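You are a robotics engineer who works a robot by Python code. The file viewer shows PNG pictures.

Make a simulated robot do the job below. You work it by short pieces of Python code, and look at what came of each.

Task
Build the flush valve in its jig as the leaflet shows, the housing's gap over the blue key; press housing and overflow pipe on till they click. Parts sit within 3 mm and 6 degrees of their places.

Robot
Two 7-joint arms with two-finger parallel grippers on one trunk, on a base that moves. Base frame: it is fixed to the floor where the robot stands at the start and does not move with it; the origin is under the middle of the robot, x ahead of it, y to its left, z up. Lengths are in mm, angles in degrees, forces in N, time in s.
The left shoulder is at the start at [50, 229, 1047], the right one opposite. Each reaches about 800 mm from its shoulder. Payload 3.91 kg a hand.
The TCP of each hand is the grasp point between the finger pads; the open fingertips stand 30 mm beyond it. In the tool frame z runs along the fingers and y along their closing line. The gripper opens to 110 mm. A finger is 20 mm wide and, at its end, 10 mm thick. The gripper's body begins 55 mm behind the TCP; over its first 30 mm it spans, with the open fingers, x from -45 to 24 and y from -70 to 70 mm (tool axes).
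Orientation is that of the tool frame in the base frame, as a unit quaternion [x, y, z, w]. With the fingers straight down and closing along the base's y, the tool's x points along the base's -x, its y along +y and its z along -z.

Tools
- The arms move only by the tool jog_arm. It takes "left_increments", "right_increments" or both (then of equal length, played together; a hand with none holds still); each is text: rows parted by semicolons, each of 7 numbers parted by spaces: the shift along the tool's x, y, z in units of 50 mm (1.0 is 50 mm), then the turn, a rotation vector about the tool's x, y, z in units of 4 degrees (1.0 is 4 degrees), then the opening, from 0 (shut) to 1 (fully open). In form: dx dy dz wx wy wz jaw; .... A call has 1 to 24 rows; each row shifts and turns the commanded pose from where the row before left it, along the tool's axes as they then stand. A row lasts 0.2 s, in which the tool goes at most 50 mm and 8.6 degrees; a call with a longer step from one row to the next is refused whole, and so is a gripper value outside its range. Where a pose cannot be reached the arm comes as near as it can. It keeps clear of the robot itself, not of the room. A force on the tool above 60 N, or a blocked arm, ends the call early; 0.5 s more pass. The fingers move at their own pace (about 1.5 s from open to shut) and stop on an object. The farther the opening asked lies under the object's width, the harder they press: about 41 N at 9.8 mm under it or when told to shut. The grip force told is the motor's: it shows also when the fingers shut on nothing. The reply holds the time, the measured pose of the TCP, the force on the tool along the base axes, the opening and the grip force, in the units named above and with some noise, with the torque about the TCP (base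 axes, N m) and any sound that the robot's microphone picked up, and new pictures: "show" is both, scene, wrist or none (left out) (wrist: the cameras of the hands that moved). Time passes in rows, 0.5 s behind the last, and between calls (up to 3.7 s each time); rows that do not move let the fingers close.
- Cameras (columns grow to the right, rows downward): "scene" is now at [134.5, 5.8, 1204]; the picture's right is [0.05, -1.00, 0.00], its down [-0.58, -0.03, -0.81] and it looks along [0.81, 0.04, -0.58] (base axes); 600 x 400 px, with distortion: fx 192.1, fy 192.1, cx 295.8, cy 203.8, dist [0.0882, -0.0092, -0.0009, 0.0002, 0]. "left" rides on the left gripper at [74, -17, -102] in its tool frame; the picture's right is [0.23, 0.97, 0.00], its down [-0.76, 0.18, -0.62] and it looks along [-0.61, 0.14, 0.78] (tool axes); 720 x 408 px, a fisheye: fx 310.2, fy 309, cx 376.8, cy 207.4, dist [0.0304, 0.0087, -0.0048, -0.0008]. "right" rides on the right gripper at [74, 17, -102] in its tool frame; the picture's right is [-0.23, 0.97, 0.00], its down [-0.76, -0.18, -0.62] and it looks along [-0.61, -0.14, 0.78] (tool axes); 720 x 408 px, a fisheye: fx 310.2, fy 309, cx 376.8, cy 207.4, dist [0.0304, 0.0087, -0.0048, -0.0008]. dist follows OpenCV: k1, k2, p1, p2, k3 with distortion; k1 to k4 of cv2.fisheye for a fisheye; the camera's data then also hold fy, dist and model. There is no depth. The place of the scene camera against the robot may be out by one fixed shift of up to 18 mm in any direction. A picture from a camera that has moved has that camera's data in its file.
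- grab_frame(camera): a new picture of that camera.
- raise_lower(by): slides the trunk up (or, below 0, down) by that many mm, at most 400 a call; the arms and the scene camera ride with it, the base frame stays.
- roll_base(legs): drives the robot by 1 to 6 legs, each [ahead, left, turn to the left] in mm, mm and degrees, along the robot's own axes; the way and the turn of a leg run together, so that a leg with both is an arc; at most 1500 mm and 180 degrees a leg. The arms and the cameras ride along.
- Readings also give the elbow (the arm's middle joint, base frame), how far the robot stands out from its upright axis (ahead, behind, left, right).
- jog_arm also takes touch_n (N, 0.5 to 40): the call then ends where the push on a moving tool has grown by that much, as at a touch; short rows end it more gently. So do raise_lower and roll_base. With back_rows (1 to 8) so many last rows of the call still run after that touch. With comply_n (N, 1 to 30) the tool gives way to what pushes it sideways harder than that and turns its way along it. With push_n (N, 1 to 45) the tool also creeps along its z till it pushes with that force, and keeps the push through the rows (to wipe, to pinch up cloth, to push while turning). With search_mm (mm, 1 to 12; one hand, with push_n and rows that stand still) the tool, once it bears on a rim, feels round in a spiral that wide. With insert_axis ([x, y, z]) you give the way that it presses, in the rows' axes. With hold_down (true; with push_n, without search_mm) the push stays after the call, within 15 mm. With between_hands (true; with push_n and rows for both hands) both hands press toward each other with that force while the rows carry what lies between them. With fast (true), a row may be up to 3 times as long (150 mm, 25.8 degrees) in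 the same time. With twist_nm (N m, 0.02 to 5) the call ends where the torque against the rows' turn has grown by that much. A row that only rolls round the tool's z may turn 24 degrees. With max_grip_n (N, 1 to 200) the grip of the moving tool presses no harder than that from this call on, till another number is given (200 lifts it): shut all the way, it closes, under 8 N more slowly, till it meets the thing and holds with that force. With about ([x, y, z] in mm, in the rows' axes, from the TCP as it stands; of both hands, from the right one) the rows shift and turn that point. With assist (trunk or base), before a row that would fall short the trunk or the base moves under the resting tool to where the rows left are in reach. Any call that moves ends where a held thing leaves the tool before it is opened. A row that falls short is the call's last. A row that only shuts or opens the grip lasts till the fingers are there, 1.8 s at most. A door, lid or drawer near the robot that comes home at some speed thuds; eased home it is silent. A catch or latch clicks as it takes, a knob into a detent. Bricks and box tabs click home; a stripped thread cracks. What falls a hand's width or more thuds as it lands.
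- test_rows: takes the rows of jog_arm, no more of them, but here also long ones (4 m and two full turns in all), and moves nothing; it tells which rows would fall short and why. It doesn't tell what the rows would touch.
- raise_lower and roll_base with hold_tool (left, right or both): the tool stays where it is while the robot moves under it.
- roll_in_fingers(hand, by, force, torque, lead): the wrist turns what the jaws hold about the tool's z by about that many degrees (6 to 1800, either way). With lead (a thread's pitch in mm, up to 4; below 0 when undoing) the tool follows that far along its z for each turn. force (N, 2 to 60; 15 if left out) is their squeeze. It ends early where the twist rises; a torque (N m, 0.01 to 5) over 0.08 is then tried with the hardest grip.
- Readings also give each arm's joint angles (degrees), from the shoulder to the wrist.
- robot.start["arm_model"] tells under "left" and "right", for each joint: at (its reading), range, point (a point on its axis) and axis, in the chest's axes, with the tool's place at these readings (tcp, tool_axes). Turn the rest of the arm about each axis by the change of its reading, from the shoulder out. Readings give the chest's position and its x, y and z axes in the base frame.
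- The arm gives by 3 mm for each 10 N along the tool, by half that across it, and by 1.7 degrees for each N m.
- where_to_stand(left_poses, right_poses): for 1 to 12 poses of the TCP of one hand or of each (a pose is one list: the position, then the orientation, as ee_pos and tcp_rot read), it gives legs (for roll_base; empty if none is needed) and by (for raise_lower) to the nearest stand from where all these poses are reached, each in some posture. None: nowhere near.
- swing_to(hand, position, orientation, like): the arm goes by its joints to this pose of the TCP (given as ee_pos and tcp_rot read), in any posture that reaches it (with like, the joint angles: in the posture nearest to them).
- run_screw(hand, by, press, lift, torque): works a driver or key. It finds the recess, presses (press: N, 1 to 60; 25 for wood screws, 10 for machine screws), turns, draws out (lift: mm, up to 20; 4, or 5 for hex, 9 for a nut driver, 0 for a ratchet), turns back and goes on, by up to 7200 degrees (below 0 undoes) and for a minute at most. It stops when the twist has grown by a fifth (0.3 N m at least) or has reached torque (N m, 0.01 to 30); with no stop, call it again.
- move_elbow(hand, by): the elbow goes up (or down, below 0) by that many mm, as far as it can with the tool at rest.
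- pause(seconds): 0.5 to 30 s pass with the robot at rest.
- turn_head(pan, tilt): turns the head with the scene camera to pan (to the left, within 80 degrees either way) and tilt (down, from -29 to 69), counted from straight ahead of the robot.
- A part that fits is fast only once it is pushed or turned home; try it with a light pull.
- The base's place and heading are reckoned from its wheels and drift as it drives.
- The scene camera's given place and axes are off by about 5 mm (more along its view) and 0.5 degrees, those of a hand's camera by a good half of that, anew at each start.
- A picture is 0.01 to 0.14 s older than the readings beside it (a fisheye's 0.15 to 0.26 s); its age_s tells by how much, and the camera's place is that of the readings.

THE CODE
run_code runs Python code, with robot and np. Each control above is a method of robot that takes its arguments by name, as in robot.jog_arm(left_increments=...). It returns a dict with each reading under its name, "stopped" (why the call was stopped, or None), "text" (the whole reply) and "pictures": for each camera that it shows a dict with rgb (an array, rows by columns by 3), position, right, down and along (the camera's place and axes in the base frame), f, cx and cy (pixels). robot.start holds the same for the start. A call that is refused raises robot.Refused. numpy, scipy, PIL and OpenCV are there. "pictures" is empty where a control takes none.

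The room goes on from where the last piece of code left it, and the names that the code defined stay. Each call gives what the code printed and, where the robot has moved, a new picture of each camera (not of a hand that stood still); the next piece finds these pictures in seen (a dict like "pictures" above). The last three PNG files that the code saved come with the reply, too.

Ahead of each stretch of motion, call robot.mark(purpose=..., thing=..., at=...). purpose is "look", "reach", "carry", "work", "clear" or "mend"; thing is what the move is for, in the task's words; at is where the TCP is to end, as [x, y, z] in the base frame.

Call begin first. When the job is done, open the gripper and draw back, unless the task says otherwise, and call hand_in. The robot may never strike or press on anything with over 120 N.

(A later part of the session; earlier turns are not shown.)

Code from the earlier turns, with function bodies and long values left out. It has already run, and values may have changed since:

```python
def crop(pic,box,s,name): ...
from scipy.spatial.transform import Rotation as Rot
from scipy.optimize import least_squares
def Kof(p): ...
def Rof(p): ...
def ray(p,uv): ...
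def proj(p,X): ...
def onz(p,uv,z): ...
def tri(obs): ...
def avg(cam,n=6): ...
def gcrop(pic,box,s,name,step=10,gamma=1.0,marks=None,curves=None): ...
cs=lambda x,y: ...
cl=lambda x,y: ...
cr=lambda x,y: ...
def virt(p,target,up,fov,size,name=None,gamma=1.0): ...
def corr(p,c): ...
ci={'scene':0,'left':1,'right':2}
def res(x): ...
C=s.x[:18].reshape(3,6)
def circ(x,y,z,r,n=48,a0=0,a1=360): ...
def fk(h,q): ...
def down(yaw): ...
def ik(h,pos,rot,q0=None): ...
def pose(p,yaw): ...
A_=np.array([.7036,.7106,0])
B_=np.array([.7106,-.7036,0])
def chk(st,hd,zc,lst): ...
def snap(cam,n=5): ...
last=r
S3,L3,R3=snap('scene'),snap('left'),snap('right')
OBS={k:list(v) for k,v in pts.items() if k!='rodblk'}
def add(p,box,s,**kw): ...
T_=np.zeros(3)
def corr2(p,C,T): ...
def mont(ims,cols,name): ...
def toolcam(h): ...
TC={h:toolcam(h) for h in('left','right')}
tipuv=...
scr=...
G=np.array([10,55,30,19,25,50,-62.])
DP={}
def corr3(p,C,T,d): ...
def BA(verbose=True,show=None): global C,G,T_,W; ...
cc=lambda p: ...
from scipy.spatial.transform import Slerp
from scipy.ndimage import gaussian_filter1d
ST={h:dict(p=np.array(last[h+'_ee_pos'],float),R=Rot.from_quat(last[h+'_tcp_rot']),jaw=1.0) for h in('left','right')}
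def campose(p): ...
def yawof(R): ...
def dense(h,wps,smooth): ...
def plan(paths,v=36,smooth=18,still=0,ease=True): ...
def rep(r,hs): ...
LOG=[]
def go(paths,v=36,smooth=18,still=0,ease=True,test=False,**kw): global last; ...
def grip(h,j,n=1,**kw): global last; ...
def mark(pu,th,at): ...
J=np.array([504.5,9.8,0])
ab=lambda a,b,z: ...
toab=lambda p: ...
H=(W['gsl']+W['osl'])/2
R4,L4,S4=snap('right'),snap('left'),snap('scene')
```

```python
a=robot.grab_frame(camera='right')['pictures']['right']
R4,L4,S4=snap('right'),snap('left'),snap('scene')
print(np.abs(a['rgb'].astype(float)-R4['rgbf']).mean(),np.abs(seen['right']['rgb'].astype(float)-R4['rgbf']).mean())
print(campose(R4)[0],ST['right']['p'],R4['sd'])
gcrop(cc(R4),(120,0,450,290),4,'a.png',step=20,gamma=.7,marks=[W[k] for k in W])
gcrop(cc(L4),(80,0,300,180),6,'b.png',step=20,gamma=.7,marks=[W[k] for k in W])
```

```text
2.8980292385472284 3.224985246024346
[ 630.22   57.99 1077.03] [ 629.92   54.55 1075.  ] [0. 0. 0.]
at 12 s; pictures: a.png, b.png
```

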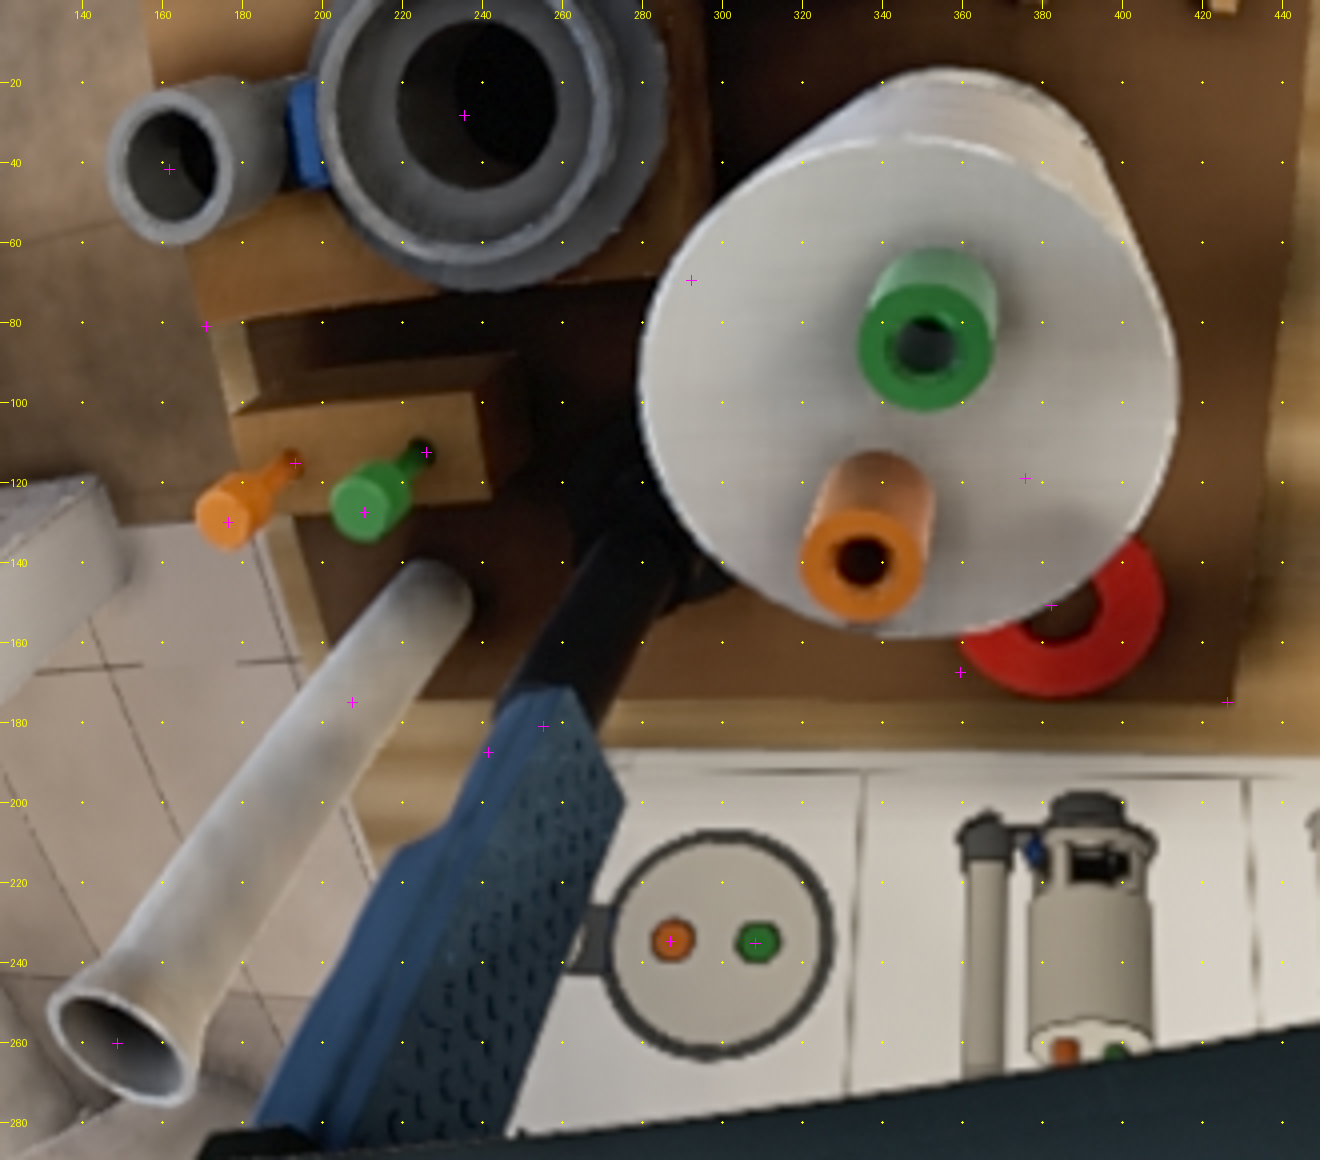

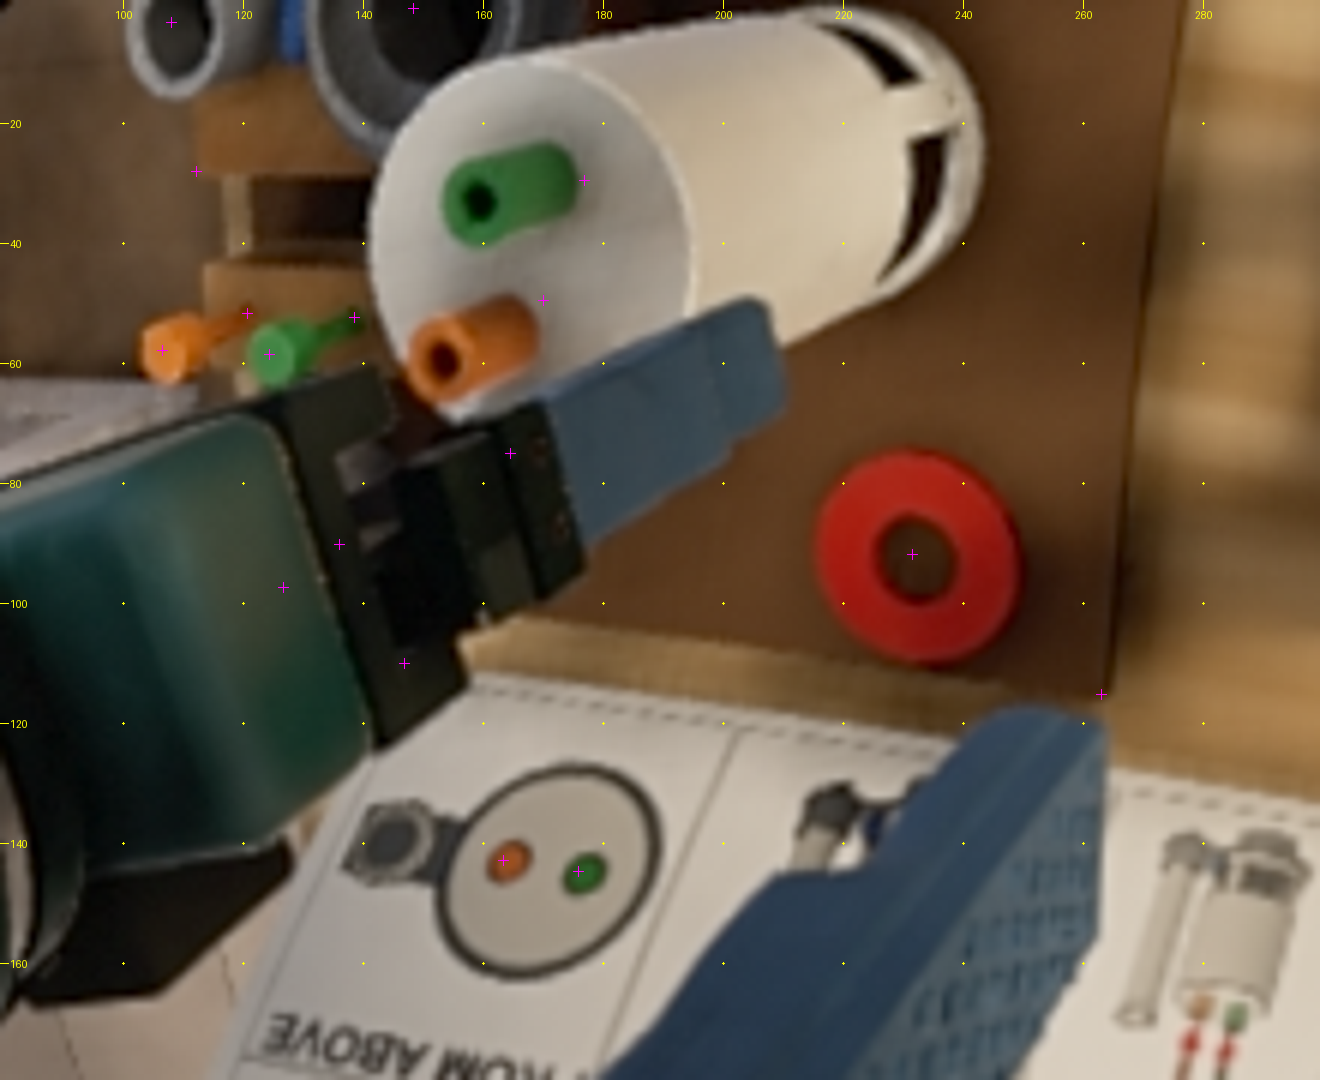

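```python
add(R4,(120,0),4,sock=(169,166),orange=(222,516),green=(360,508),pipe=(121,1048),gsl2=(926,347),osl2=(862,563),matF=(1234,702),leafo=(672,940),leafg=(758,942),jigR=(204,325),ohole=(291,462),ghole=(423,450))
add(L4,(80,0),6,orange=(163,349),green=(271,355),gsl2=(479,201),osl2=(442,358),seal=(917,558),matF=(1109,697),leafo=(508,861),leafg=(584,874),jigR=(198,172))
from scipy.ndimage import map_coordinates,gaussian_filter
def intool(p):
    q=corr(TC[p['cam']],C[ci[p['cam']]]); q['rgb']=p['rgb']; q['rgbf']=p.get('rgbf',p['rgb'].astype(np.float32)); return q
def edges(p,c,arc=(0,360),win=3,n=60,thr=3,gam=.6):
    X=circ(*c,n=n,a0=arc[0],a1=arc[1]); uv=proj(p,X)
    t=proj(p,circ(*c,n=n,a0=arc[0]+1,a1=arc[1]+1))-uv; nn=np.c_[t[:,1],-t[:,0]]; nn/=np.linalg.norm(nn,axis=1)[:,None]
    img=255*(np.clip(p['rgbf'],0,255)/255)**gam; s=np.arange(-win-1,win+1.01,.2)
    Q=uv[:,None]+nn[:,None]*s[None,:,None]
    prof=np.stack([map_coordinates(img[...,k],[Q[...,1],Q[...,0]],order=3,mode='nearest') for k in range(3)],-1)
    g=np.linalg.norm(gaussian_filter1d(prof,2.5,axis=1,order=1),axis=2)*5
    g=g[:,5:-5]; k=g.argmax(1); E=Q[np.arange(n),k+5]
    ok=(g.max(1)>thr)&(k>0)&(k<g.shape[1]-1)&(E[:,1]>2)
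    return E[ok]
def cres(p,c,E):
    X=onz(p,E,c[2]).reshape(-1,3); a=np.arctan2(X[:,1]-c[1],X[:,0]-c[0])
    f=lambda a:proj(p,np.c_[c[0]+c[3]*np.cos(a),c[1]+c[3]*np.sin(a),np.full(len(a),c[2])])
    u=f(a);t=f(a+.01)-u;t/=np.linalg.norm(t,axis=1)[:,None]; d=E-u
    return d[:,0]*t[:,1]-d[:,1]*t[:,0]
def fitc(ps,c,free=(0,1,3),arc=(0,360),win=3,name='',**kw):
    ps=ps if isinstance(ps,list) else [ps]; c=np.array(c,float); free=list(free)
    arcs=arc if isinstance(arc,list) else [arc]*len(ps)
    for w in (win,min(win,2),min(win,1.4)):
        Es=[edges(p,c,a,w,**kw) for p,a in zip(ps,arcs)]
        def f(x):
            d=c.copy();d[free]=x;return np.concatenate([cres(p,d,E) for p,E in zip(ps,Es)])
        s=least_squares(f,c[free],loss='cauchy',f_scale=.4); c[free]=s.x
    print(name,c,'n',[len(E) for E in Es],'mad %.2f'%np.median(np.abs(s.fun))); return c
BA()
t4=intool(R4); w4=cc(R4)
def w2t(p,X):
    a,b=cc(p),intool(p); return b['position']+Rof(b).T@(Rof(a)@(np.array(X)-a['position']))
g=fitc(t4,[*w2t(R4,W['gsl2']),9],name='g');o=fitc(t4,[*w2t(R4,W['osl2']),9],name='o')
print('mid',(g+o)/2,np.degrees(np.arctan2(o[1]-g[1],o[0]-g[0])))
m=(g+o)/2
ht=fitc(t4,[m[0],m[1],m[2]+19,40],free=(2,3),win=6,name='top')
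ht=fitc(t4,ht,name='top')
Hc=(W['gsl2']+W['osl2'])/2
hw=fitc([w4,cc(L4)],[Hc[0],Hc[1],Hc[2]-19,40],free=(0,1,2,3),win=4,name='topW')
gcrop(t4,(260,0,440,180),6,'a.png',step=0,curves=[circ(*g),circ(*o),circ(*ht,n=100)])
```

```text
[[ 6.45 10.64  3.77 -0.19 -0.18  0.16]
 [-1.43 -0.6   5.06 -0.01  0.19 -0.18]
 [ 2.03 -1.72  2.06 -0.07  0.22  0.29]] [1.79 0.46 0.19] [  9.6   55.29  29.65  22.46  25.22  45.94 -63.15] 230.98229405610385 191
sd [0.2  0.47 0.99 0.11 0.07 0.05 0.21 0.47 1.01 0.1  0.07 0.05]
orange [515.83 -98.78 927.45] [0.75 0.93 1.41] [0.8, 0.2, 0.9, 0.8, 0.5, 0.3, 0.1, 1.1, 0.1]
green [544.18 -70.59 927.27] [0.74 0.88 1.4 ] [0.6, 0.2, 0.6, 0.4, 0.9, 0.7, 0.3, 0.6, 0.1]
float [534.06 112.64 888.5 ] [0.86 0.77 1.68] [0.1, 0.2, 0.3, 0.4, 0.2]
matL [569.72 212.24 853.77] [0.94 0.81 1.63] [0.2, 0.2, 0.6, 0.6, 0.8, 0.4]
matN [366.28   5.98 853.59] [0.84 0.9  1.65] [0.3, 0.2, 0.3, 1.1]
matR [ 566.51 -190.13  853.78] [0.93 1.15 1.63] [0.7, 0.3, 0.1, 0.2, 0.4, 0.4]
sock [455.9  -37.67 917.35] [0.78 0.82 1.42] [0.5, 0.5, 0.5, 0.2, 0.1]
base [504.33  10.5  900.62] [0.95 0.94 1.74] [0.8, 1.9, 0.7, 0.4]
stem [606.24 -55.6  968.61] [0.78 0.9  1.4 ] [0.3, 1.2, 0.4, 0.6, 0.8, 0.2]
jigL [504.9   74.44 887.67] [0.8  0.8  1.46] [0.2, 0.5, 1.1, 0.3]
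jigfar [569.09  11.15 887.6 ] [0.83 0.82 1.47] [0.4, 0.1, 0.4, 0.3, 0.2, 0.3]
jigR [473.12 -84.78 887.69] [0.8  0.9  1.46] [0.7, 0.4, 1.2, 0.8, 0.2, 0.1]
ghole [543.94 -70.54 890.11] [0.79 0.91 1.5 ] [0.3, 0.2, 0.3, 0.1]
ohole [515.38 -99.29 890.49] [0.8  0.96 1.49] [0.4, 0.2, 0.4, 0.3]
leafg [ 707.06 -124.3   907.19] [0.96 1.16 1.64] [0.3, 0.2, 0.1, 0.2, 0.2, 0.1]
matF [769.58  17.05 853.66] [1.03 0.91 1.65] [0.7, 0.4, 0.3, 0.2]
seal [704.     1.97 860.23] [0.93 0.93 1.79] [0.4, 0.2, 0.0, 0.3]
pipe [ 569.06 -131.09 1041.93] [0.71 1.06 1.32] [1.0, 0.6, 0.8, 0.1, 0.7]
leafBR [ 614.73 -176.18  848.28] [0.99 1.26 1.82] [1.0, 0.1, 0.3, 0.2]
leafo [ 688.2  -143.82  906.92] [0.95 1.25 1.67] [0.2, 0.1, 0.1, 0.1, 0.0]
gsl [ 622.28   69.08 1022.6 ] [0.74 0.72 1.37] [0.2, 0.3, 0.2]
osl [ 637.77   41.42 1022.59] [0.76 0.75 1.37] [0.2, 0.2, 0.0]
gsl2 [ 599.84   72.65 1026.17] [0.65 0.73 1.54] [0.1, 0.2]
osl2 [ 614.65   45.3  1026.66] [0.67 0.83 1.53] [0.0, 0.0]
g [33.57 -2.52 50.18  8.27] n [60] mad 0.10
o [  6.79 -18.72  49.6    8.19] n [60] mad 0.18
mid [ 20.18 -10.62  49.89   8.23] -148.81866698321448
top [ 20.18 -10.62  71.8   39.11] n [53] mad 0.20
top [ 20.19 -10.63  71.8   39.11] n [53] mad 0.20
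topW [ 606.95   59.22 1006.36   38.63] n [53, 48] mad 0.31
at 12 s; pictures: a.png
```

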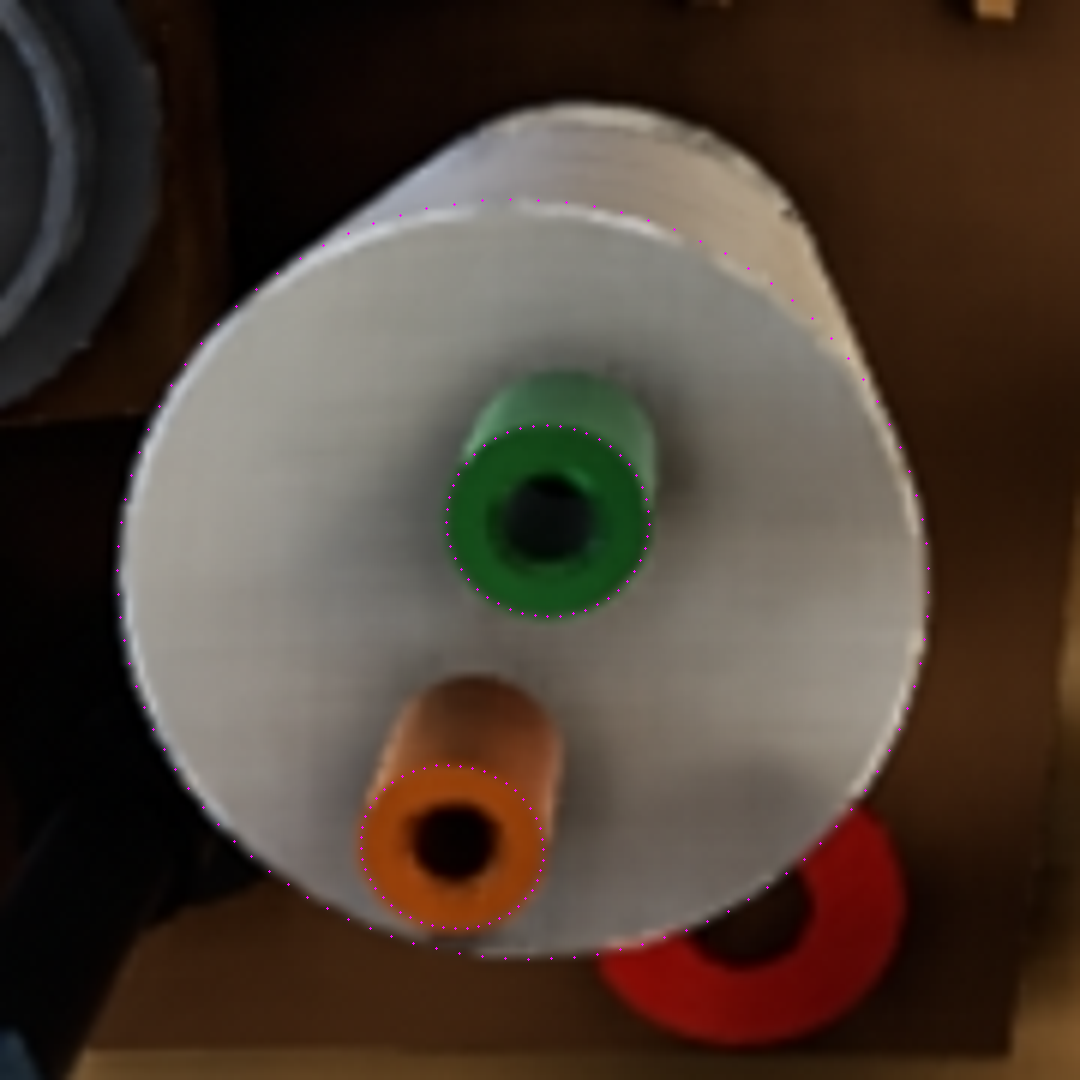

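```python
ST['right']['p']=np.array([631.2,57.6,1077.]); ST['right']['R']=Rot.from_quat(last['right_tcp_rot'])
tp=ST['right']['p']+ST['right']['R'].apply([19.3,-11.1,53]); print(tp)
mark('reach','housing',[tp[0],tp[1],981])
go({'right':[([tp[0],tp[1],1048],-30),([tp[0],tp[1],981],-30)]},v=25,smooth=8)
R5,L5=snap('right'),snap('left')
t5=intool(R5)
ht=fitc(t5,[0,0,-22,40],arc=(-75,75),win=8,name='top',free=(0,1,2))
gcrop(t5,(180,0,580,300),3,'a.png',step=0,curves=[circ(*ht,n=100),circ(ht[0],ht[1],127,41)],gamma=.7)
```

```text
[ 608.73   57.8  1024.09]
t 13.2 stopped: None ["right joints allow a turn about the tool's z of: [300.0, -40.0]"] chest z 1247.2
  right [609.2, 53.7, 978.6] err [ 0.47 -4.1  -2.4 ] yaw -29.8 tilt [ 0.13 -0.39] F [-0.5, -1.2, -0.2] T [-0.02, -0.04, -0.02] w 109.8 0.1 
    q [87.0, -5.6, -101.7, 64.2, -88.2, 78.4, -124.6] elbow [331.4, -53.3, 1227.7]
top [  0.01  -0.27 -20.95  40.  ] n [29] mad 0.49
at 13 s; pictures: scene, right, a.png
```

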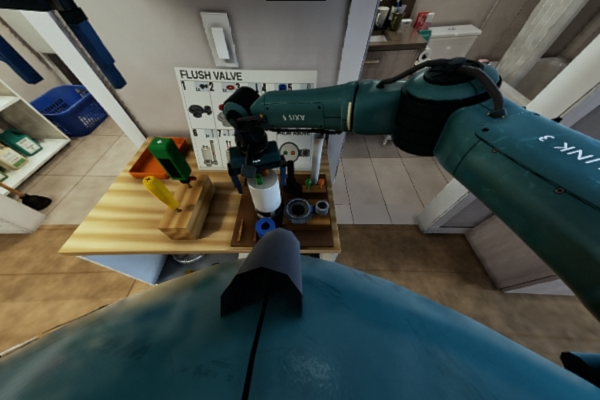

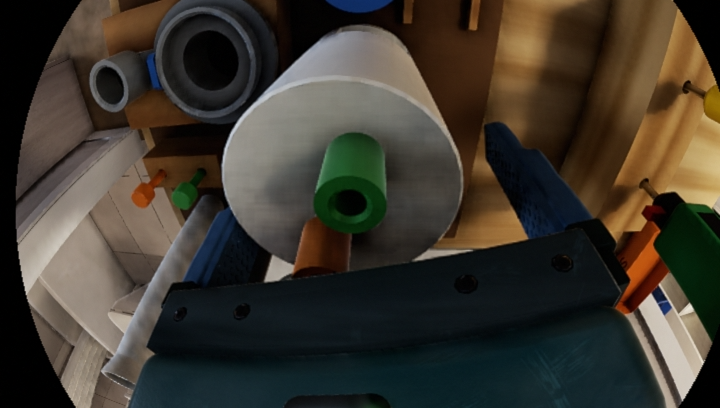

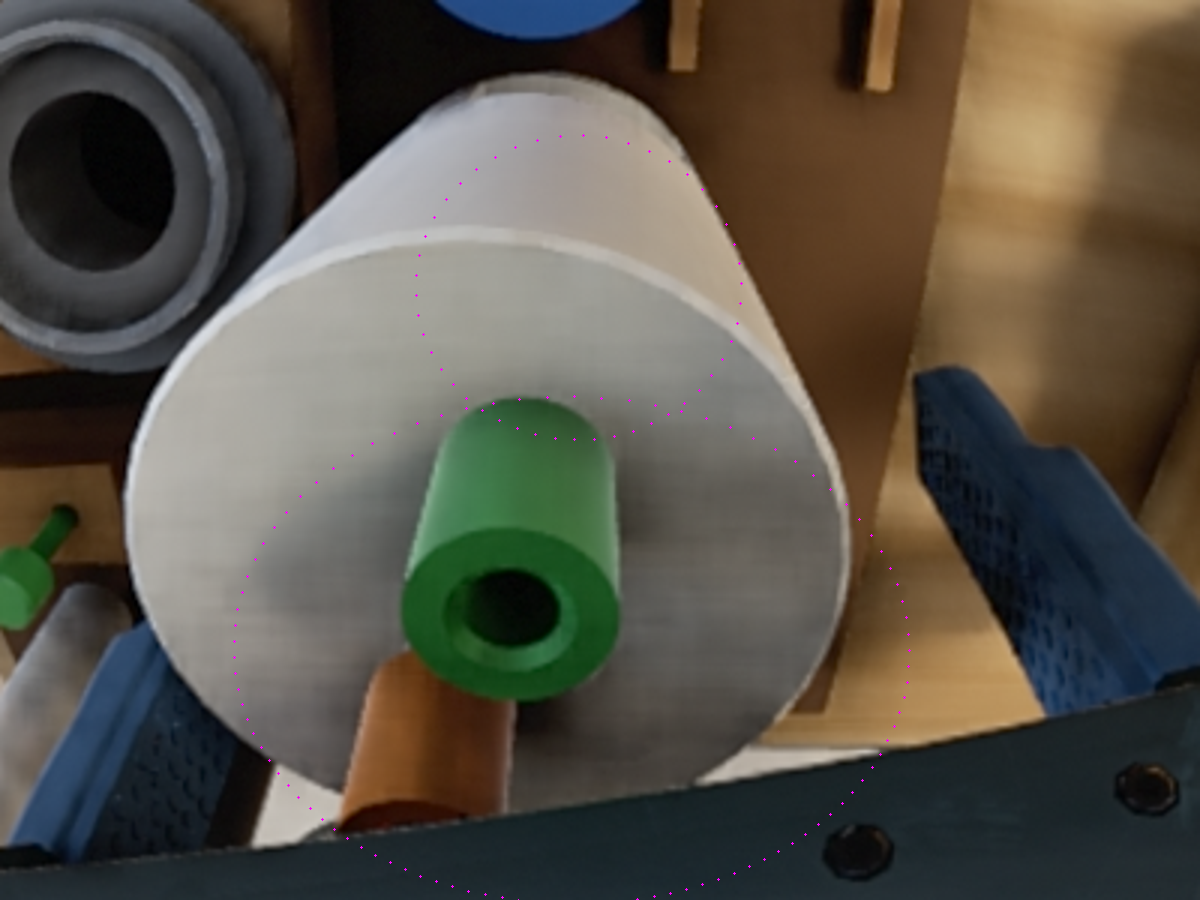

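```python
R5,L5=snap('right'),snap('left')
t5=intool(R5)
E=np.array([(124,520),(200,335),(330,252),(480,225),(650,265),(780,370),(850,530),(800,700),(720,770),(270,755),(160,640)])/3+[179.5,-.5]
s=least_squares(lambda x:cres(t5,[*x,40],E),[10,0,-22]);print(s.x,s.fun)
ht=fitc(t5,[*s.x,40],arc=(-130,130),win=3,name='top',free=(0,1,2))
g0=onz(t5,(180+511/3-.5,607/3-.5),ht[2]-22)
g=fitc(t5,[*g0,8.4],name='g',win=4)
print('pose',campose(R5)[0],'world',campose(R5)[0]+campose(R5)[1].apply(ht[:3]))
print(np.degrees(np.arctan2(ht[1]-g[1],ht[0]-g[0])),np.hypot(ht[1]-g[1],ht[0]-g[0]))
mont([gcrop(cc(p),(80,0,300,130),5,None,step=20,gamma=.7) for p in (L4,L5)],1,'b.png')
gcrop(cc(R5),(60,0,520,300),2.8,'a.png',step=20,gamma=.7,marks=[W[k] for k in W])
```

```text
[ 17.64  -6.01 -19.3 ] [ 0.9  -0.21 -0.48  0.64  0.52 -1.23  0.04  0.85  0.09 -1.07 -0.16]
top [ 17.83  -6.02 -19.56  40.  ] n [58] mad 0.21
g [ 30.34   2.51 -41.56   8.71] n [60] mad 0.18
pose [608.08  53.83 980.8 ] world [ 589.57   57.62 1000.28]
-145.7261960302725 15.136916557862108
at 13 s; pictures: b.png, a.png
```

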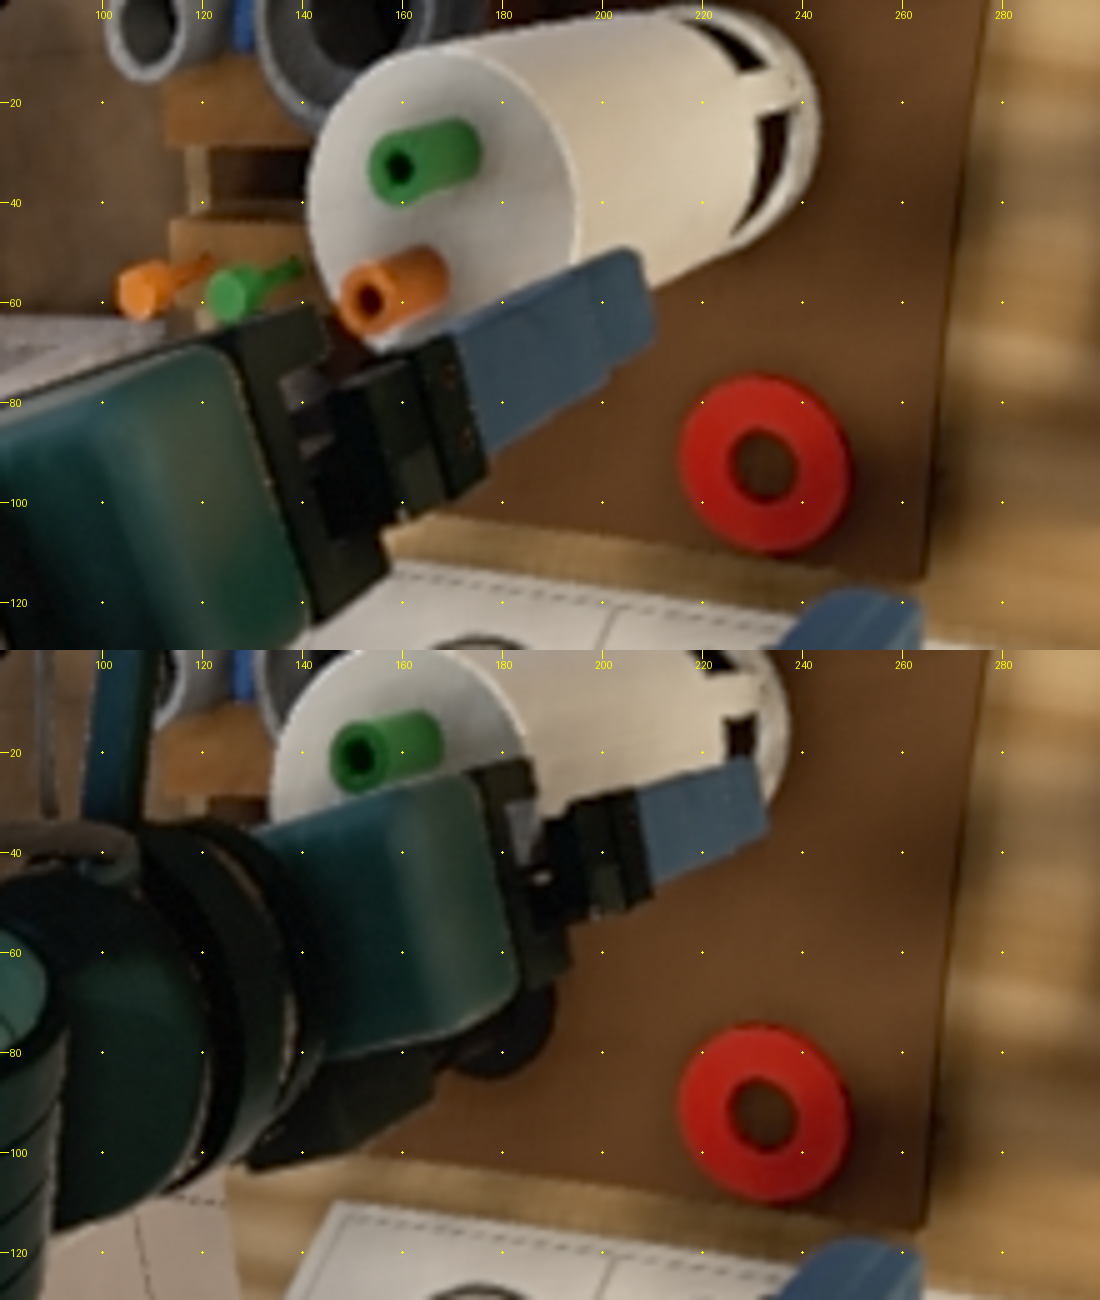

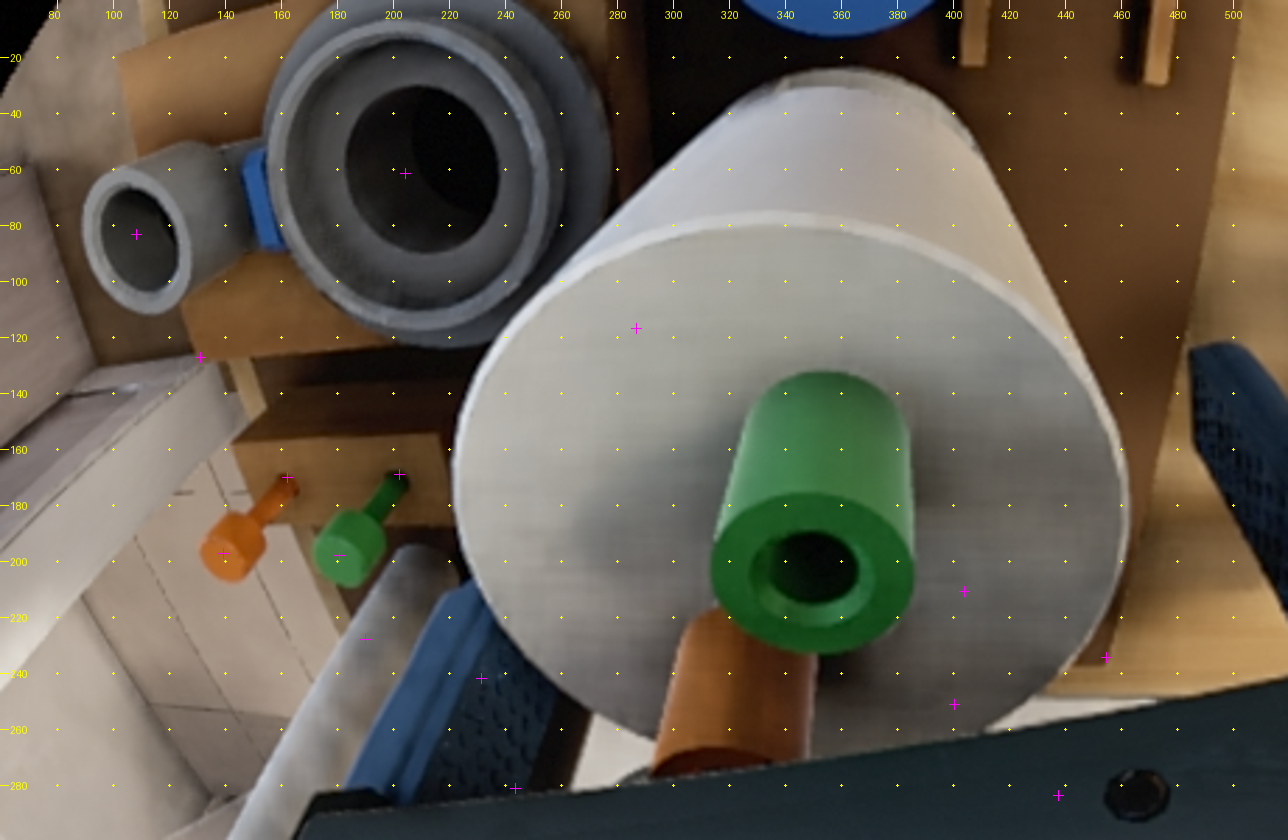

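```python
ST['right']['p']=np.array([608.3,54.2,979.5]); ST['right']['R']=down(-29.9)
tp=ST['right']['p']+ST['right']['R'].apply([18.5,-5.7,0])
mark('reach','housing',tp)
go({'right':[(tp,None,0.88)]},v=10)
R6=snap('right',3); t6=intool(R6)
ht=fitc(t6,[0,0,-21,39.3],arc=(-100,100),win=8,name='top',free=(0,1,2))
E=edges(t6,ht,(-100,100),1.4); q=np.median(np.abs(cres(t6,ht,E)))
g=fitc(t6,[ht[0]+13,ht[1]+8.5,ht[2]-22,8.5],name='g',win=8,arc=(-60,60))
if len(E)>50 and q<.35 and np.hypot(*ht[:2])<2.5:
    grip('right',0.0)
    R6=snap('right',3); t6=intool(R6)
    ht=fitc(t6,ht,arc=(-70,70),win=6,name='top',free=(0,1))
gcrop(t6,(180,0,580,300),3,'a.png',step=0,curves=[circ(*ht,n=100),circ(ht[0],ht[1],126,41)],gamma=.7)
```

```text
t 14.3 stopped: None ["right joints allow a turn about the tool's z of: [290.0, -50.0]"] chest z 1247.2
  right [589.3, 59.7, 978.8] err [-0.12  1.22 -0.7 ] yaw -29.8 tilt [ 0.13 -0.39] F [-0.3, 0.2, -0.4] T [0.0, 0.01, -0.02] w 97.0 0.1 
    q [87.7, -2.4, -102.0, 71.5, -88.8, 77.9, -120.5] elbow [322.8, -68.5, 1232.0]
top [ -1.06  -1.03 -22.05  39.3 ] n [52] mad 0.21
g [ 12.26   7.89 -44.05   8.57] n [60] mad 0.20
t 15.3 stopped: None ["right joints allow a turn about the tool's z of: [290.0, -50.0]"] chest z 1247.2
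  right [589.2, 59.7, 978.9] err [-0.22  1.22 -0.6 ] yaw -29.9 tilt [ 0.27 -0.31] F [0.6, -0.5, 0.1] T [0.01, 0.01, 0.0] w 77.3 40.8 
    q [87.7, -2.3, -102.0, 71.5, -88.8, 78.0, -120.5] elbow [322.8, -68.5, 1232.0]
top [ -2.16  -0.46 -22.05  39.3 ] n [54] mad 0.14
at 15 s; pictures: scene, right, a.png
```

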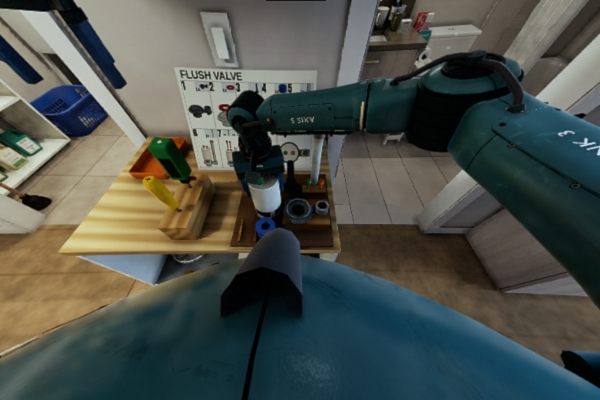

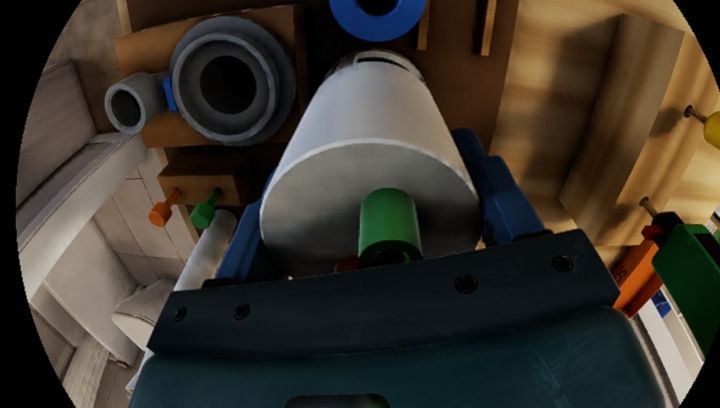

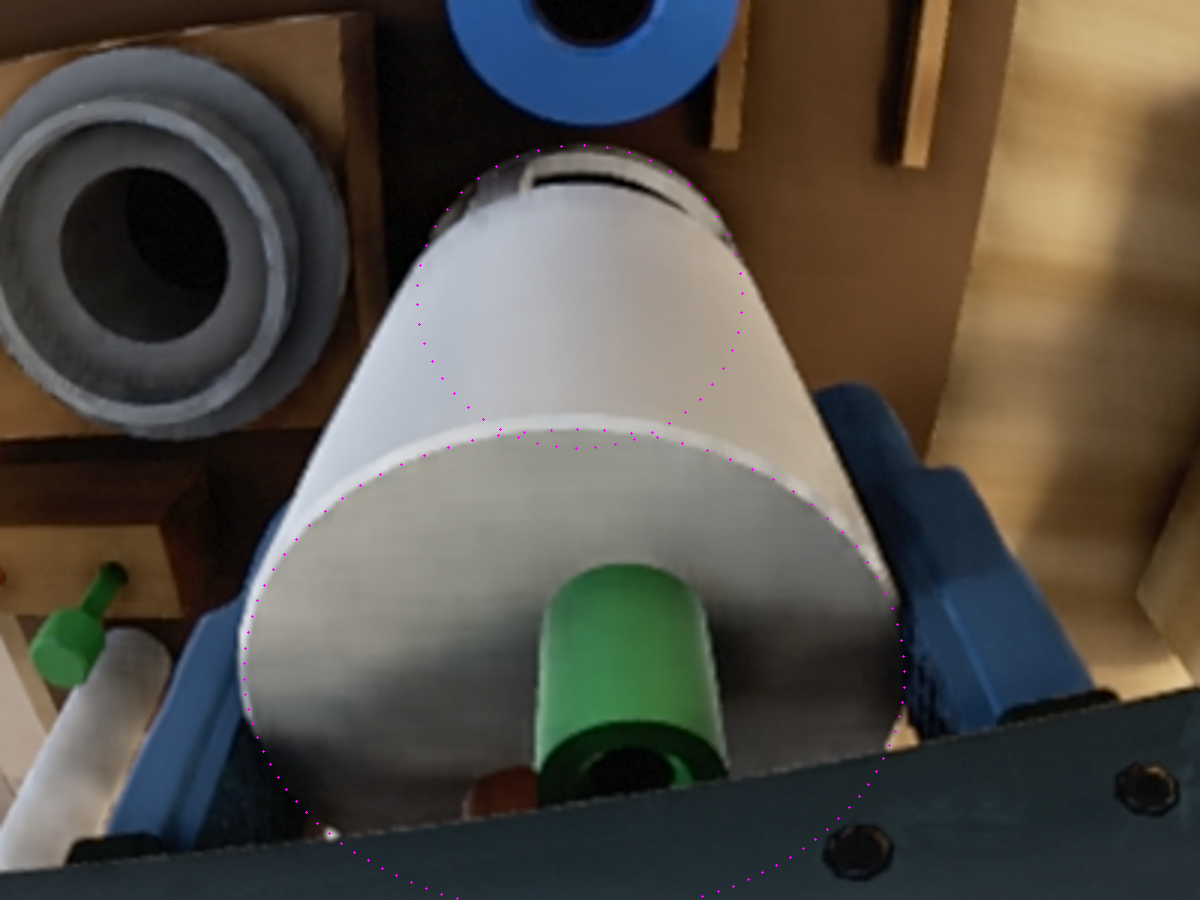

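```python
ST['right']['p']=np.array([589.3,59.3,979.1])
p0=ST['right']['p'].copy()
SE=W['seal']
paths={'right':[([p0[0],p0[1],1085],None),(ab(-195,-25,1095),-30)],'left':[(ab(310,70,1220),-42,.9),(ab(165,135,1150),-36,.75),([SE[0],SE[1],1090],-35,.72)]}
go(paths,test=True,v=40)
mark('carry','housing',ab(-195,-25,1095))
go(paths,v=40,smooth=16)
print(toab(np.array(last['left_elbow'])))
if not last['stopped']:
    mark('reach','seal',[SE[0],SE[1],885])
    go({'left':[([SE[0],SE[1],935],-35,.72)]},v=35)
    print(toab(np.array(last['left_elbow'])))
R7,L7,S7=snap('right'),snap('left'),snap('scene')
t7=intool(L7)
se=fitc(t7,[0,0,76,30],win=8,name='seal'); sh=fitc(t7,[*se[:3],12],win=4,name='hole')
gcrop(t7,(180,0,580,300),3,'a.png',step=0,curves=[circ(*se),circ(*sh)],gamma=.7)
gcrop(S7,(100,40,420,260),4,'b.png',step=0,gamma=.7)
```

```text
every row is in reach
t 18.2 stopped: None ["left joints allow a turn about the tool's z of: [40.0, -300.0]", "right joints allow a turn about the tool's z of: [300.0, -40.0]"] chest z 1247.8
  right [350.8, -111.0, 1095.2] err [1.27 0.18 0.2 ] yaw -29.7 tilt [0. 0.] F [0.2, -1.4, 0.7] T [0.01, 0.01, 0.0] w 77.3 40.9 
    q [99.1, 53.0, -94.2, 115.2, -83.9, 90.5, -132.5] elbow [58.6, -184.9, 1278.7]
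  left [703.8, 3.4, 1088.8] err [-0.2   1.43 -1.2 ] yaw -35.4 tilt [-0.04  0.25] F [-0.1, 0.0, -0.4] T [-0.07, 0.02, -0.01] w 80.7 0.1 
    q [97.4, 18.5, -97.6, 61.9, -81.3, 89.0, -128.3] elbow [666.7, 300.7, 1281.8]
[ 320.84  -89.42 1281.8 ]
t 20.0 stopped: None ["left joints allow a turn about the tool's z of: [40.0, -300.0]"] chest z 1247.8
  left [703.1, 1.6, 935.5] err [-0.9  -0.37  0.5 ] yaw -35.5 tilt [-0.04  0.25] F [0.1, 0.3, -0.5] T [-0.01, 0.02, 0.0] w 80.7 0.0 
    q [82.5, 15.4, -101.9, 56.1, -88.3, 74.8, -130.1] elbow [657.8, 290.1, 1204.6]
[ 307.04  -88.28 1204.6 ]
seal [-0.27  0.89 76.   30.16] n [60] mad 0.18
hole [-0.15  0.89 76.   13.15] n [60] mad 0.19
at 20 s; pictures: scene, right, left, a.png, b.png
```

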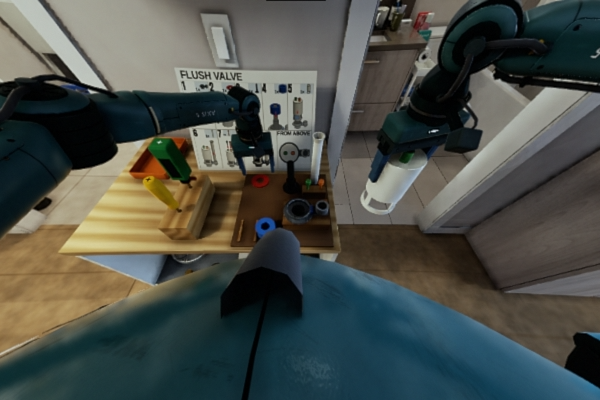

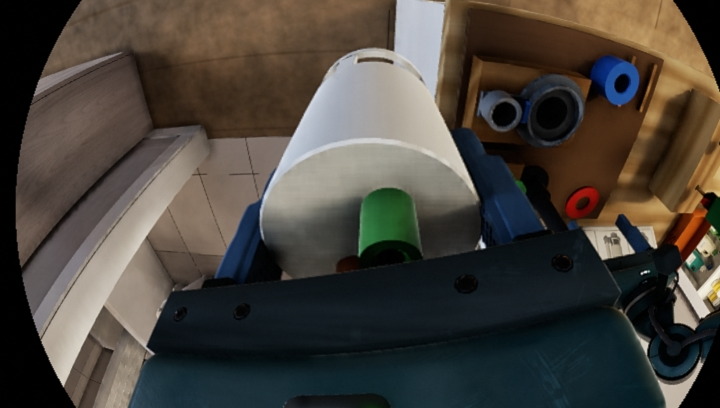

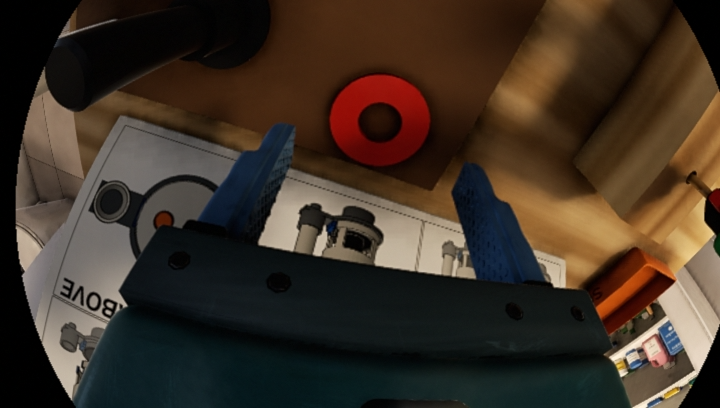

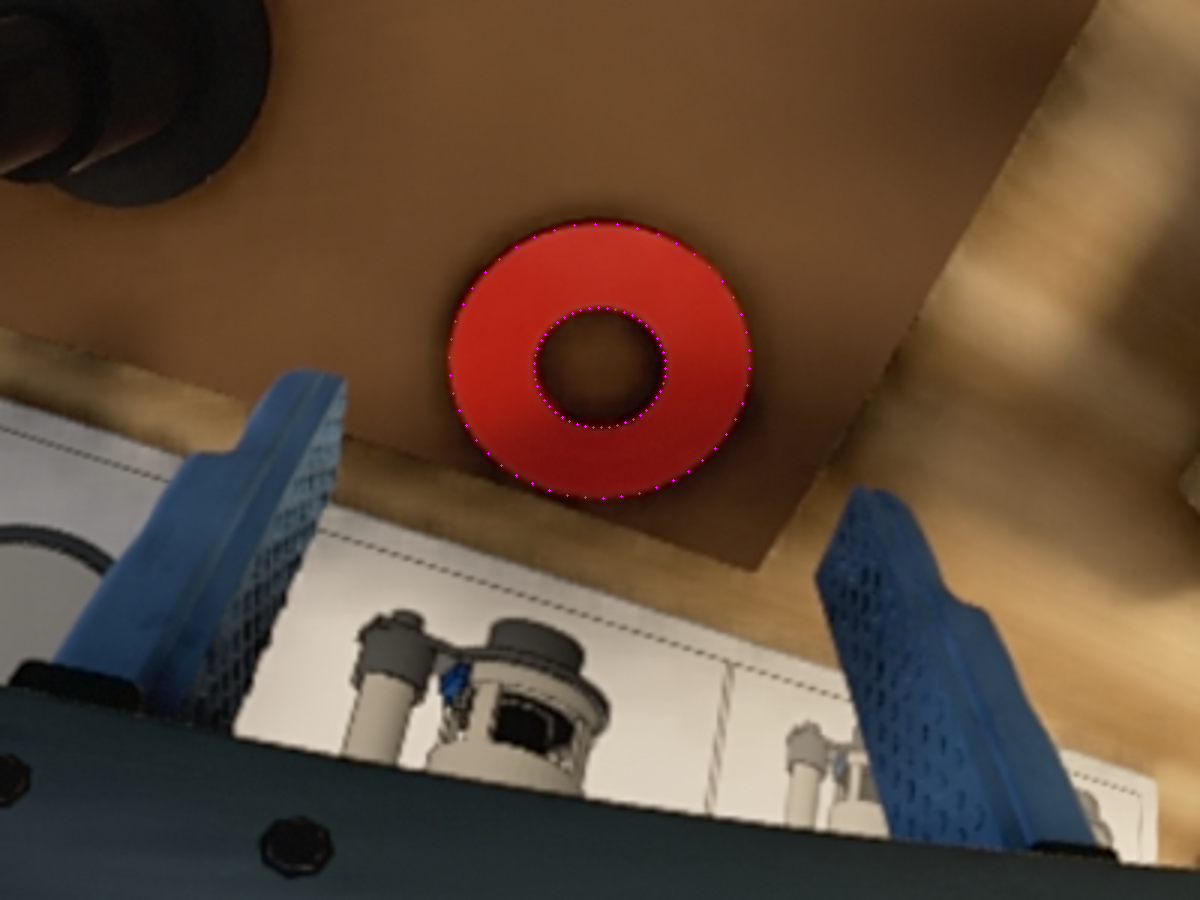

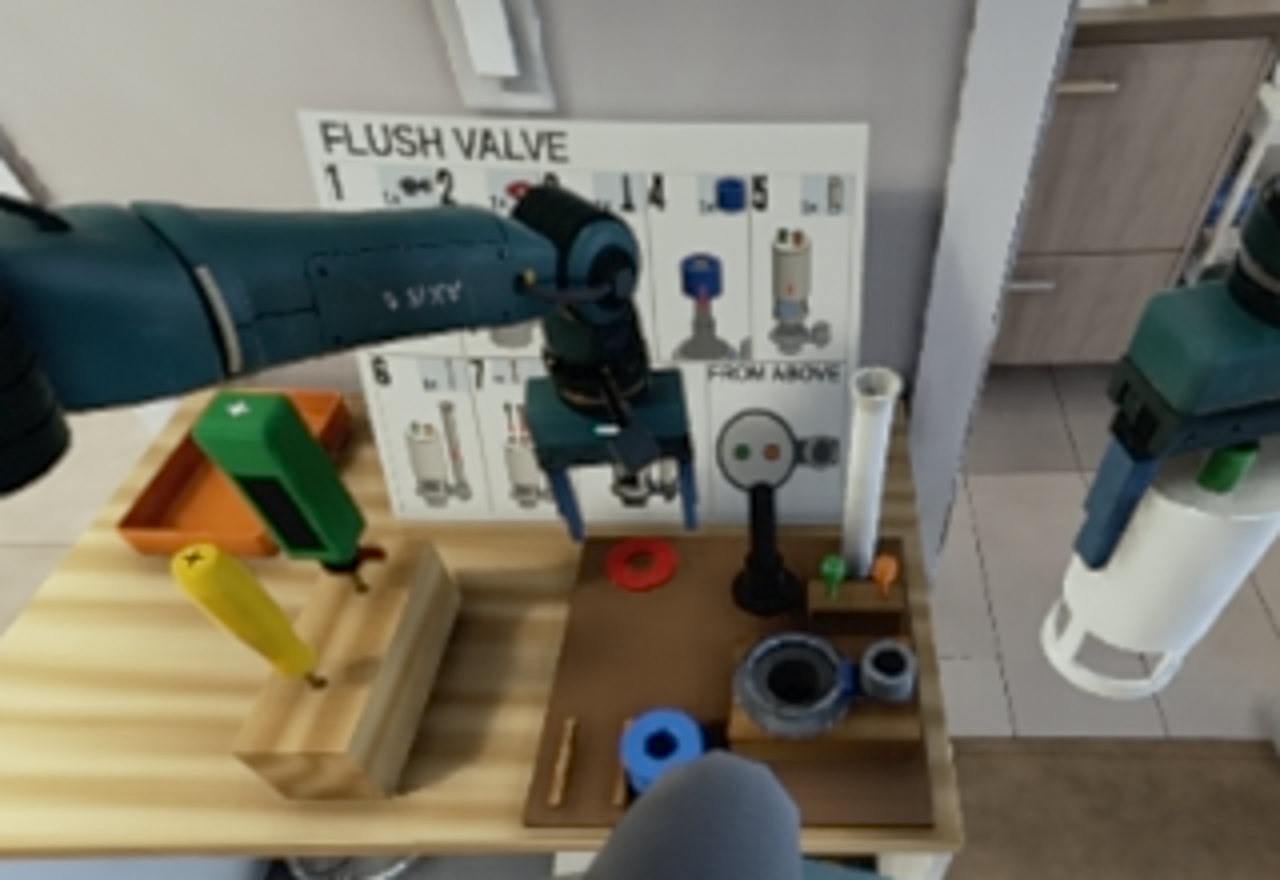

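```python
tp=ST['left']['p']+ST['left']['R'].apply([-0.2,0.9,0])
go({'left':[([tp[0],tp[1],891],None,.68)]},v=22)
p_before=ST['left']['p'].copy();R_before=ST['left']['R']
r=go({'left':[([tp[0],tp[1],879],None,.68)]},v=1.0,ease=False,touch_n=2.5)
print(r['text'])
L8=snap('left',3);t8=intool(L8)
se=fitc(t8,[0,0,26,30],win=8,name='seal',free=(0,1,2),arc=(-60,60)); sh=fitc(t8,[0,0,26,13.1],win=6,name='hole',free=(0,1))
print(campose(L8)[0])
gcrop(t8,(230,60,530,280),4,'a.png',step=0,curves=[circ(*se),circ(*sh)],gamma=.7)
```

```text
t 21.0 stopped: None ["left joints allow a turn about the tool's z of: [40.0, -300.0]"] chest z 1247.9
  left [703.8, 1.6, 890.9] err [-0.88 -0.99 -0.1 ] yaw -35.0 tilt [-0.12  0.4 ] F [0.1, 0.8, 0.0] T [0.02, -0.01, 0.0] w 76.0 0.0 
    q [77.9, 12.9, -102.6, 50.3, -89.4, 71.0, -132.2] elbow [648.8, 280.9, 1178.6]
t 22.2 stopped: stopped in row 3 (left hand): the force on the tool changed by as much as was asked; the commanded pose now lies on the row's line, as far along as the tool got ["left joints allow a turn about the tool's z of: [40.0, -300.0]", "stopped in row 3 (left hand): the force on the tool changed by as much as was asked; the commanded pose now lies on the row's line, as far along as the tool got"] chest z 1247.8
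  left [703.4, 1.6, 891.0] err [-1.28 -0.99 12.  ] yaw -34.9 tilt [-0.15  0.29] F [-0.6, -0.3, 0.5] T [-0.01, 0.0, 0.02] w 75.9 0.1 
    q [77.8, 12.9, -102.7, 50.1, -89.5, 70.9, -132.2] elbow [647.8, 279.1, 1178.0]
time_s: 22.2
left_ee_pos: [703.4, 1.6, 891.0]
left_tcp_rot: [0.3, 0.954, 0.002, -0.002]
left_ft_force: [-0.6, -0.3, 0.5]
left_ft_torque: [-0.01, 0.0, 0.02]
left_gripper_width: 75.9
left_finger_force: 0.1
left_joint angles: [77.8, 12.9, -102.7, 50.1, -89.5, 70.9, -132.2]
left_elbow: [647.8, 279.1, 1178.0]
right_ee_pos: [351.3, -111.9, 1093.8]
right_tcp_rot: [0.256, 0.967, 0.0, 0.0]
right_ft_force: [0.2, 0.9, -1.1]
right_ft_torque: [-0.01, 0.02, 0.01]
right_gripper_width: 77.3
right_finger_force: 40.9
right_joint angles: [99.1, 52.9, -94.2, 115.1, -83.8, 90.5, -132.5]
right_elbow: [58.6, -184.9, 1278.7]
left joints allow a turn about the tool's z of: [40.0, -300.0]
trunk travel left (down, up): [-469.0, 34.0]
robot x, y, heading: [204.2, 325.4, -44.2]
stands out: [631.0, 295.0, 348.0, 526.0]
chest position: [203.6, 322.2, 1247.8]
chest axes: [[0.7165, -0.6976, 0.0], [0.6976, 0.7165, 0.0], [0.0, 0.0, 1.0]]
head pan, tilt: [0.0, 53.9]
stopped in row 3 (left hand): the force on the tool changed by as much as was asked; the commanded pose now lies on the row's line, as far along as the tool got
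seal [ 0.02  0.41 25.23 30.  ] n [60] mad 0.20
hole [-0.28  0.33 26.   13.1 ] n [60] mad 0.22
[704.43   1.95 890.41]
at 22 s; pictures: scene, left, a.png
```

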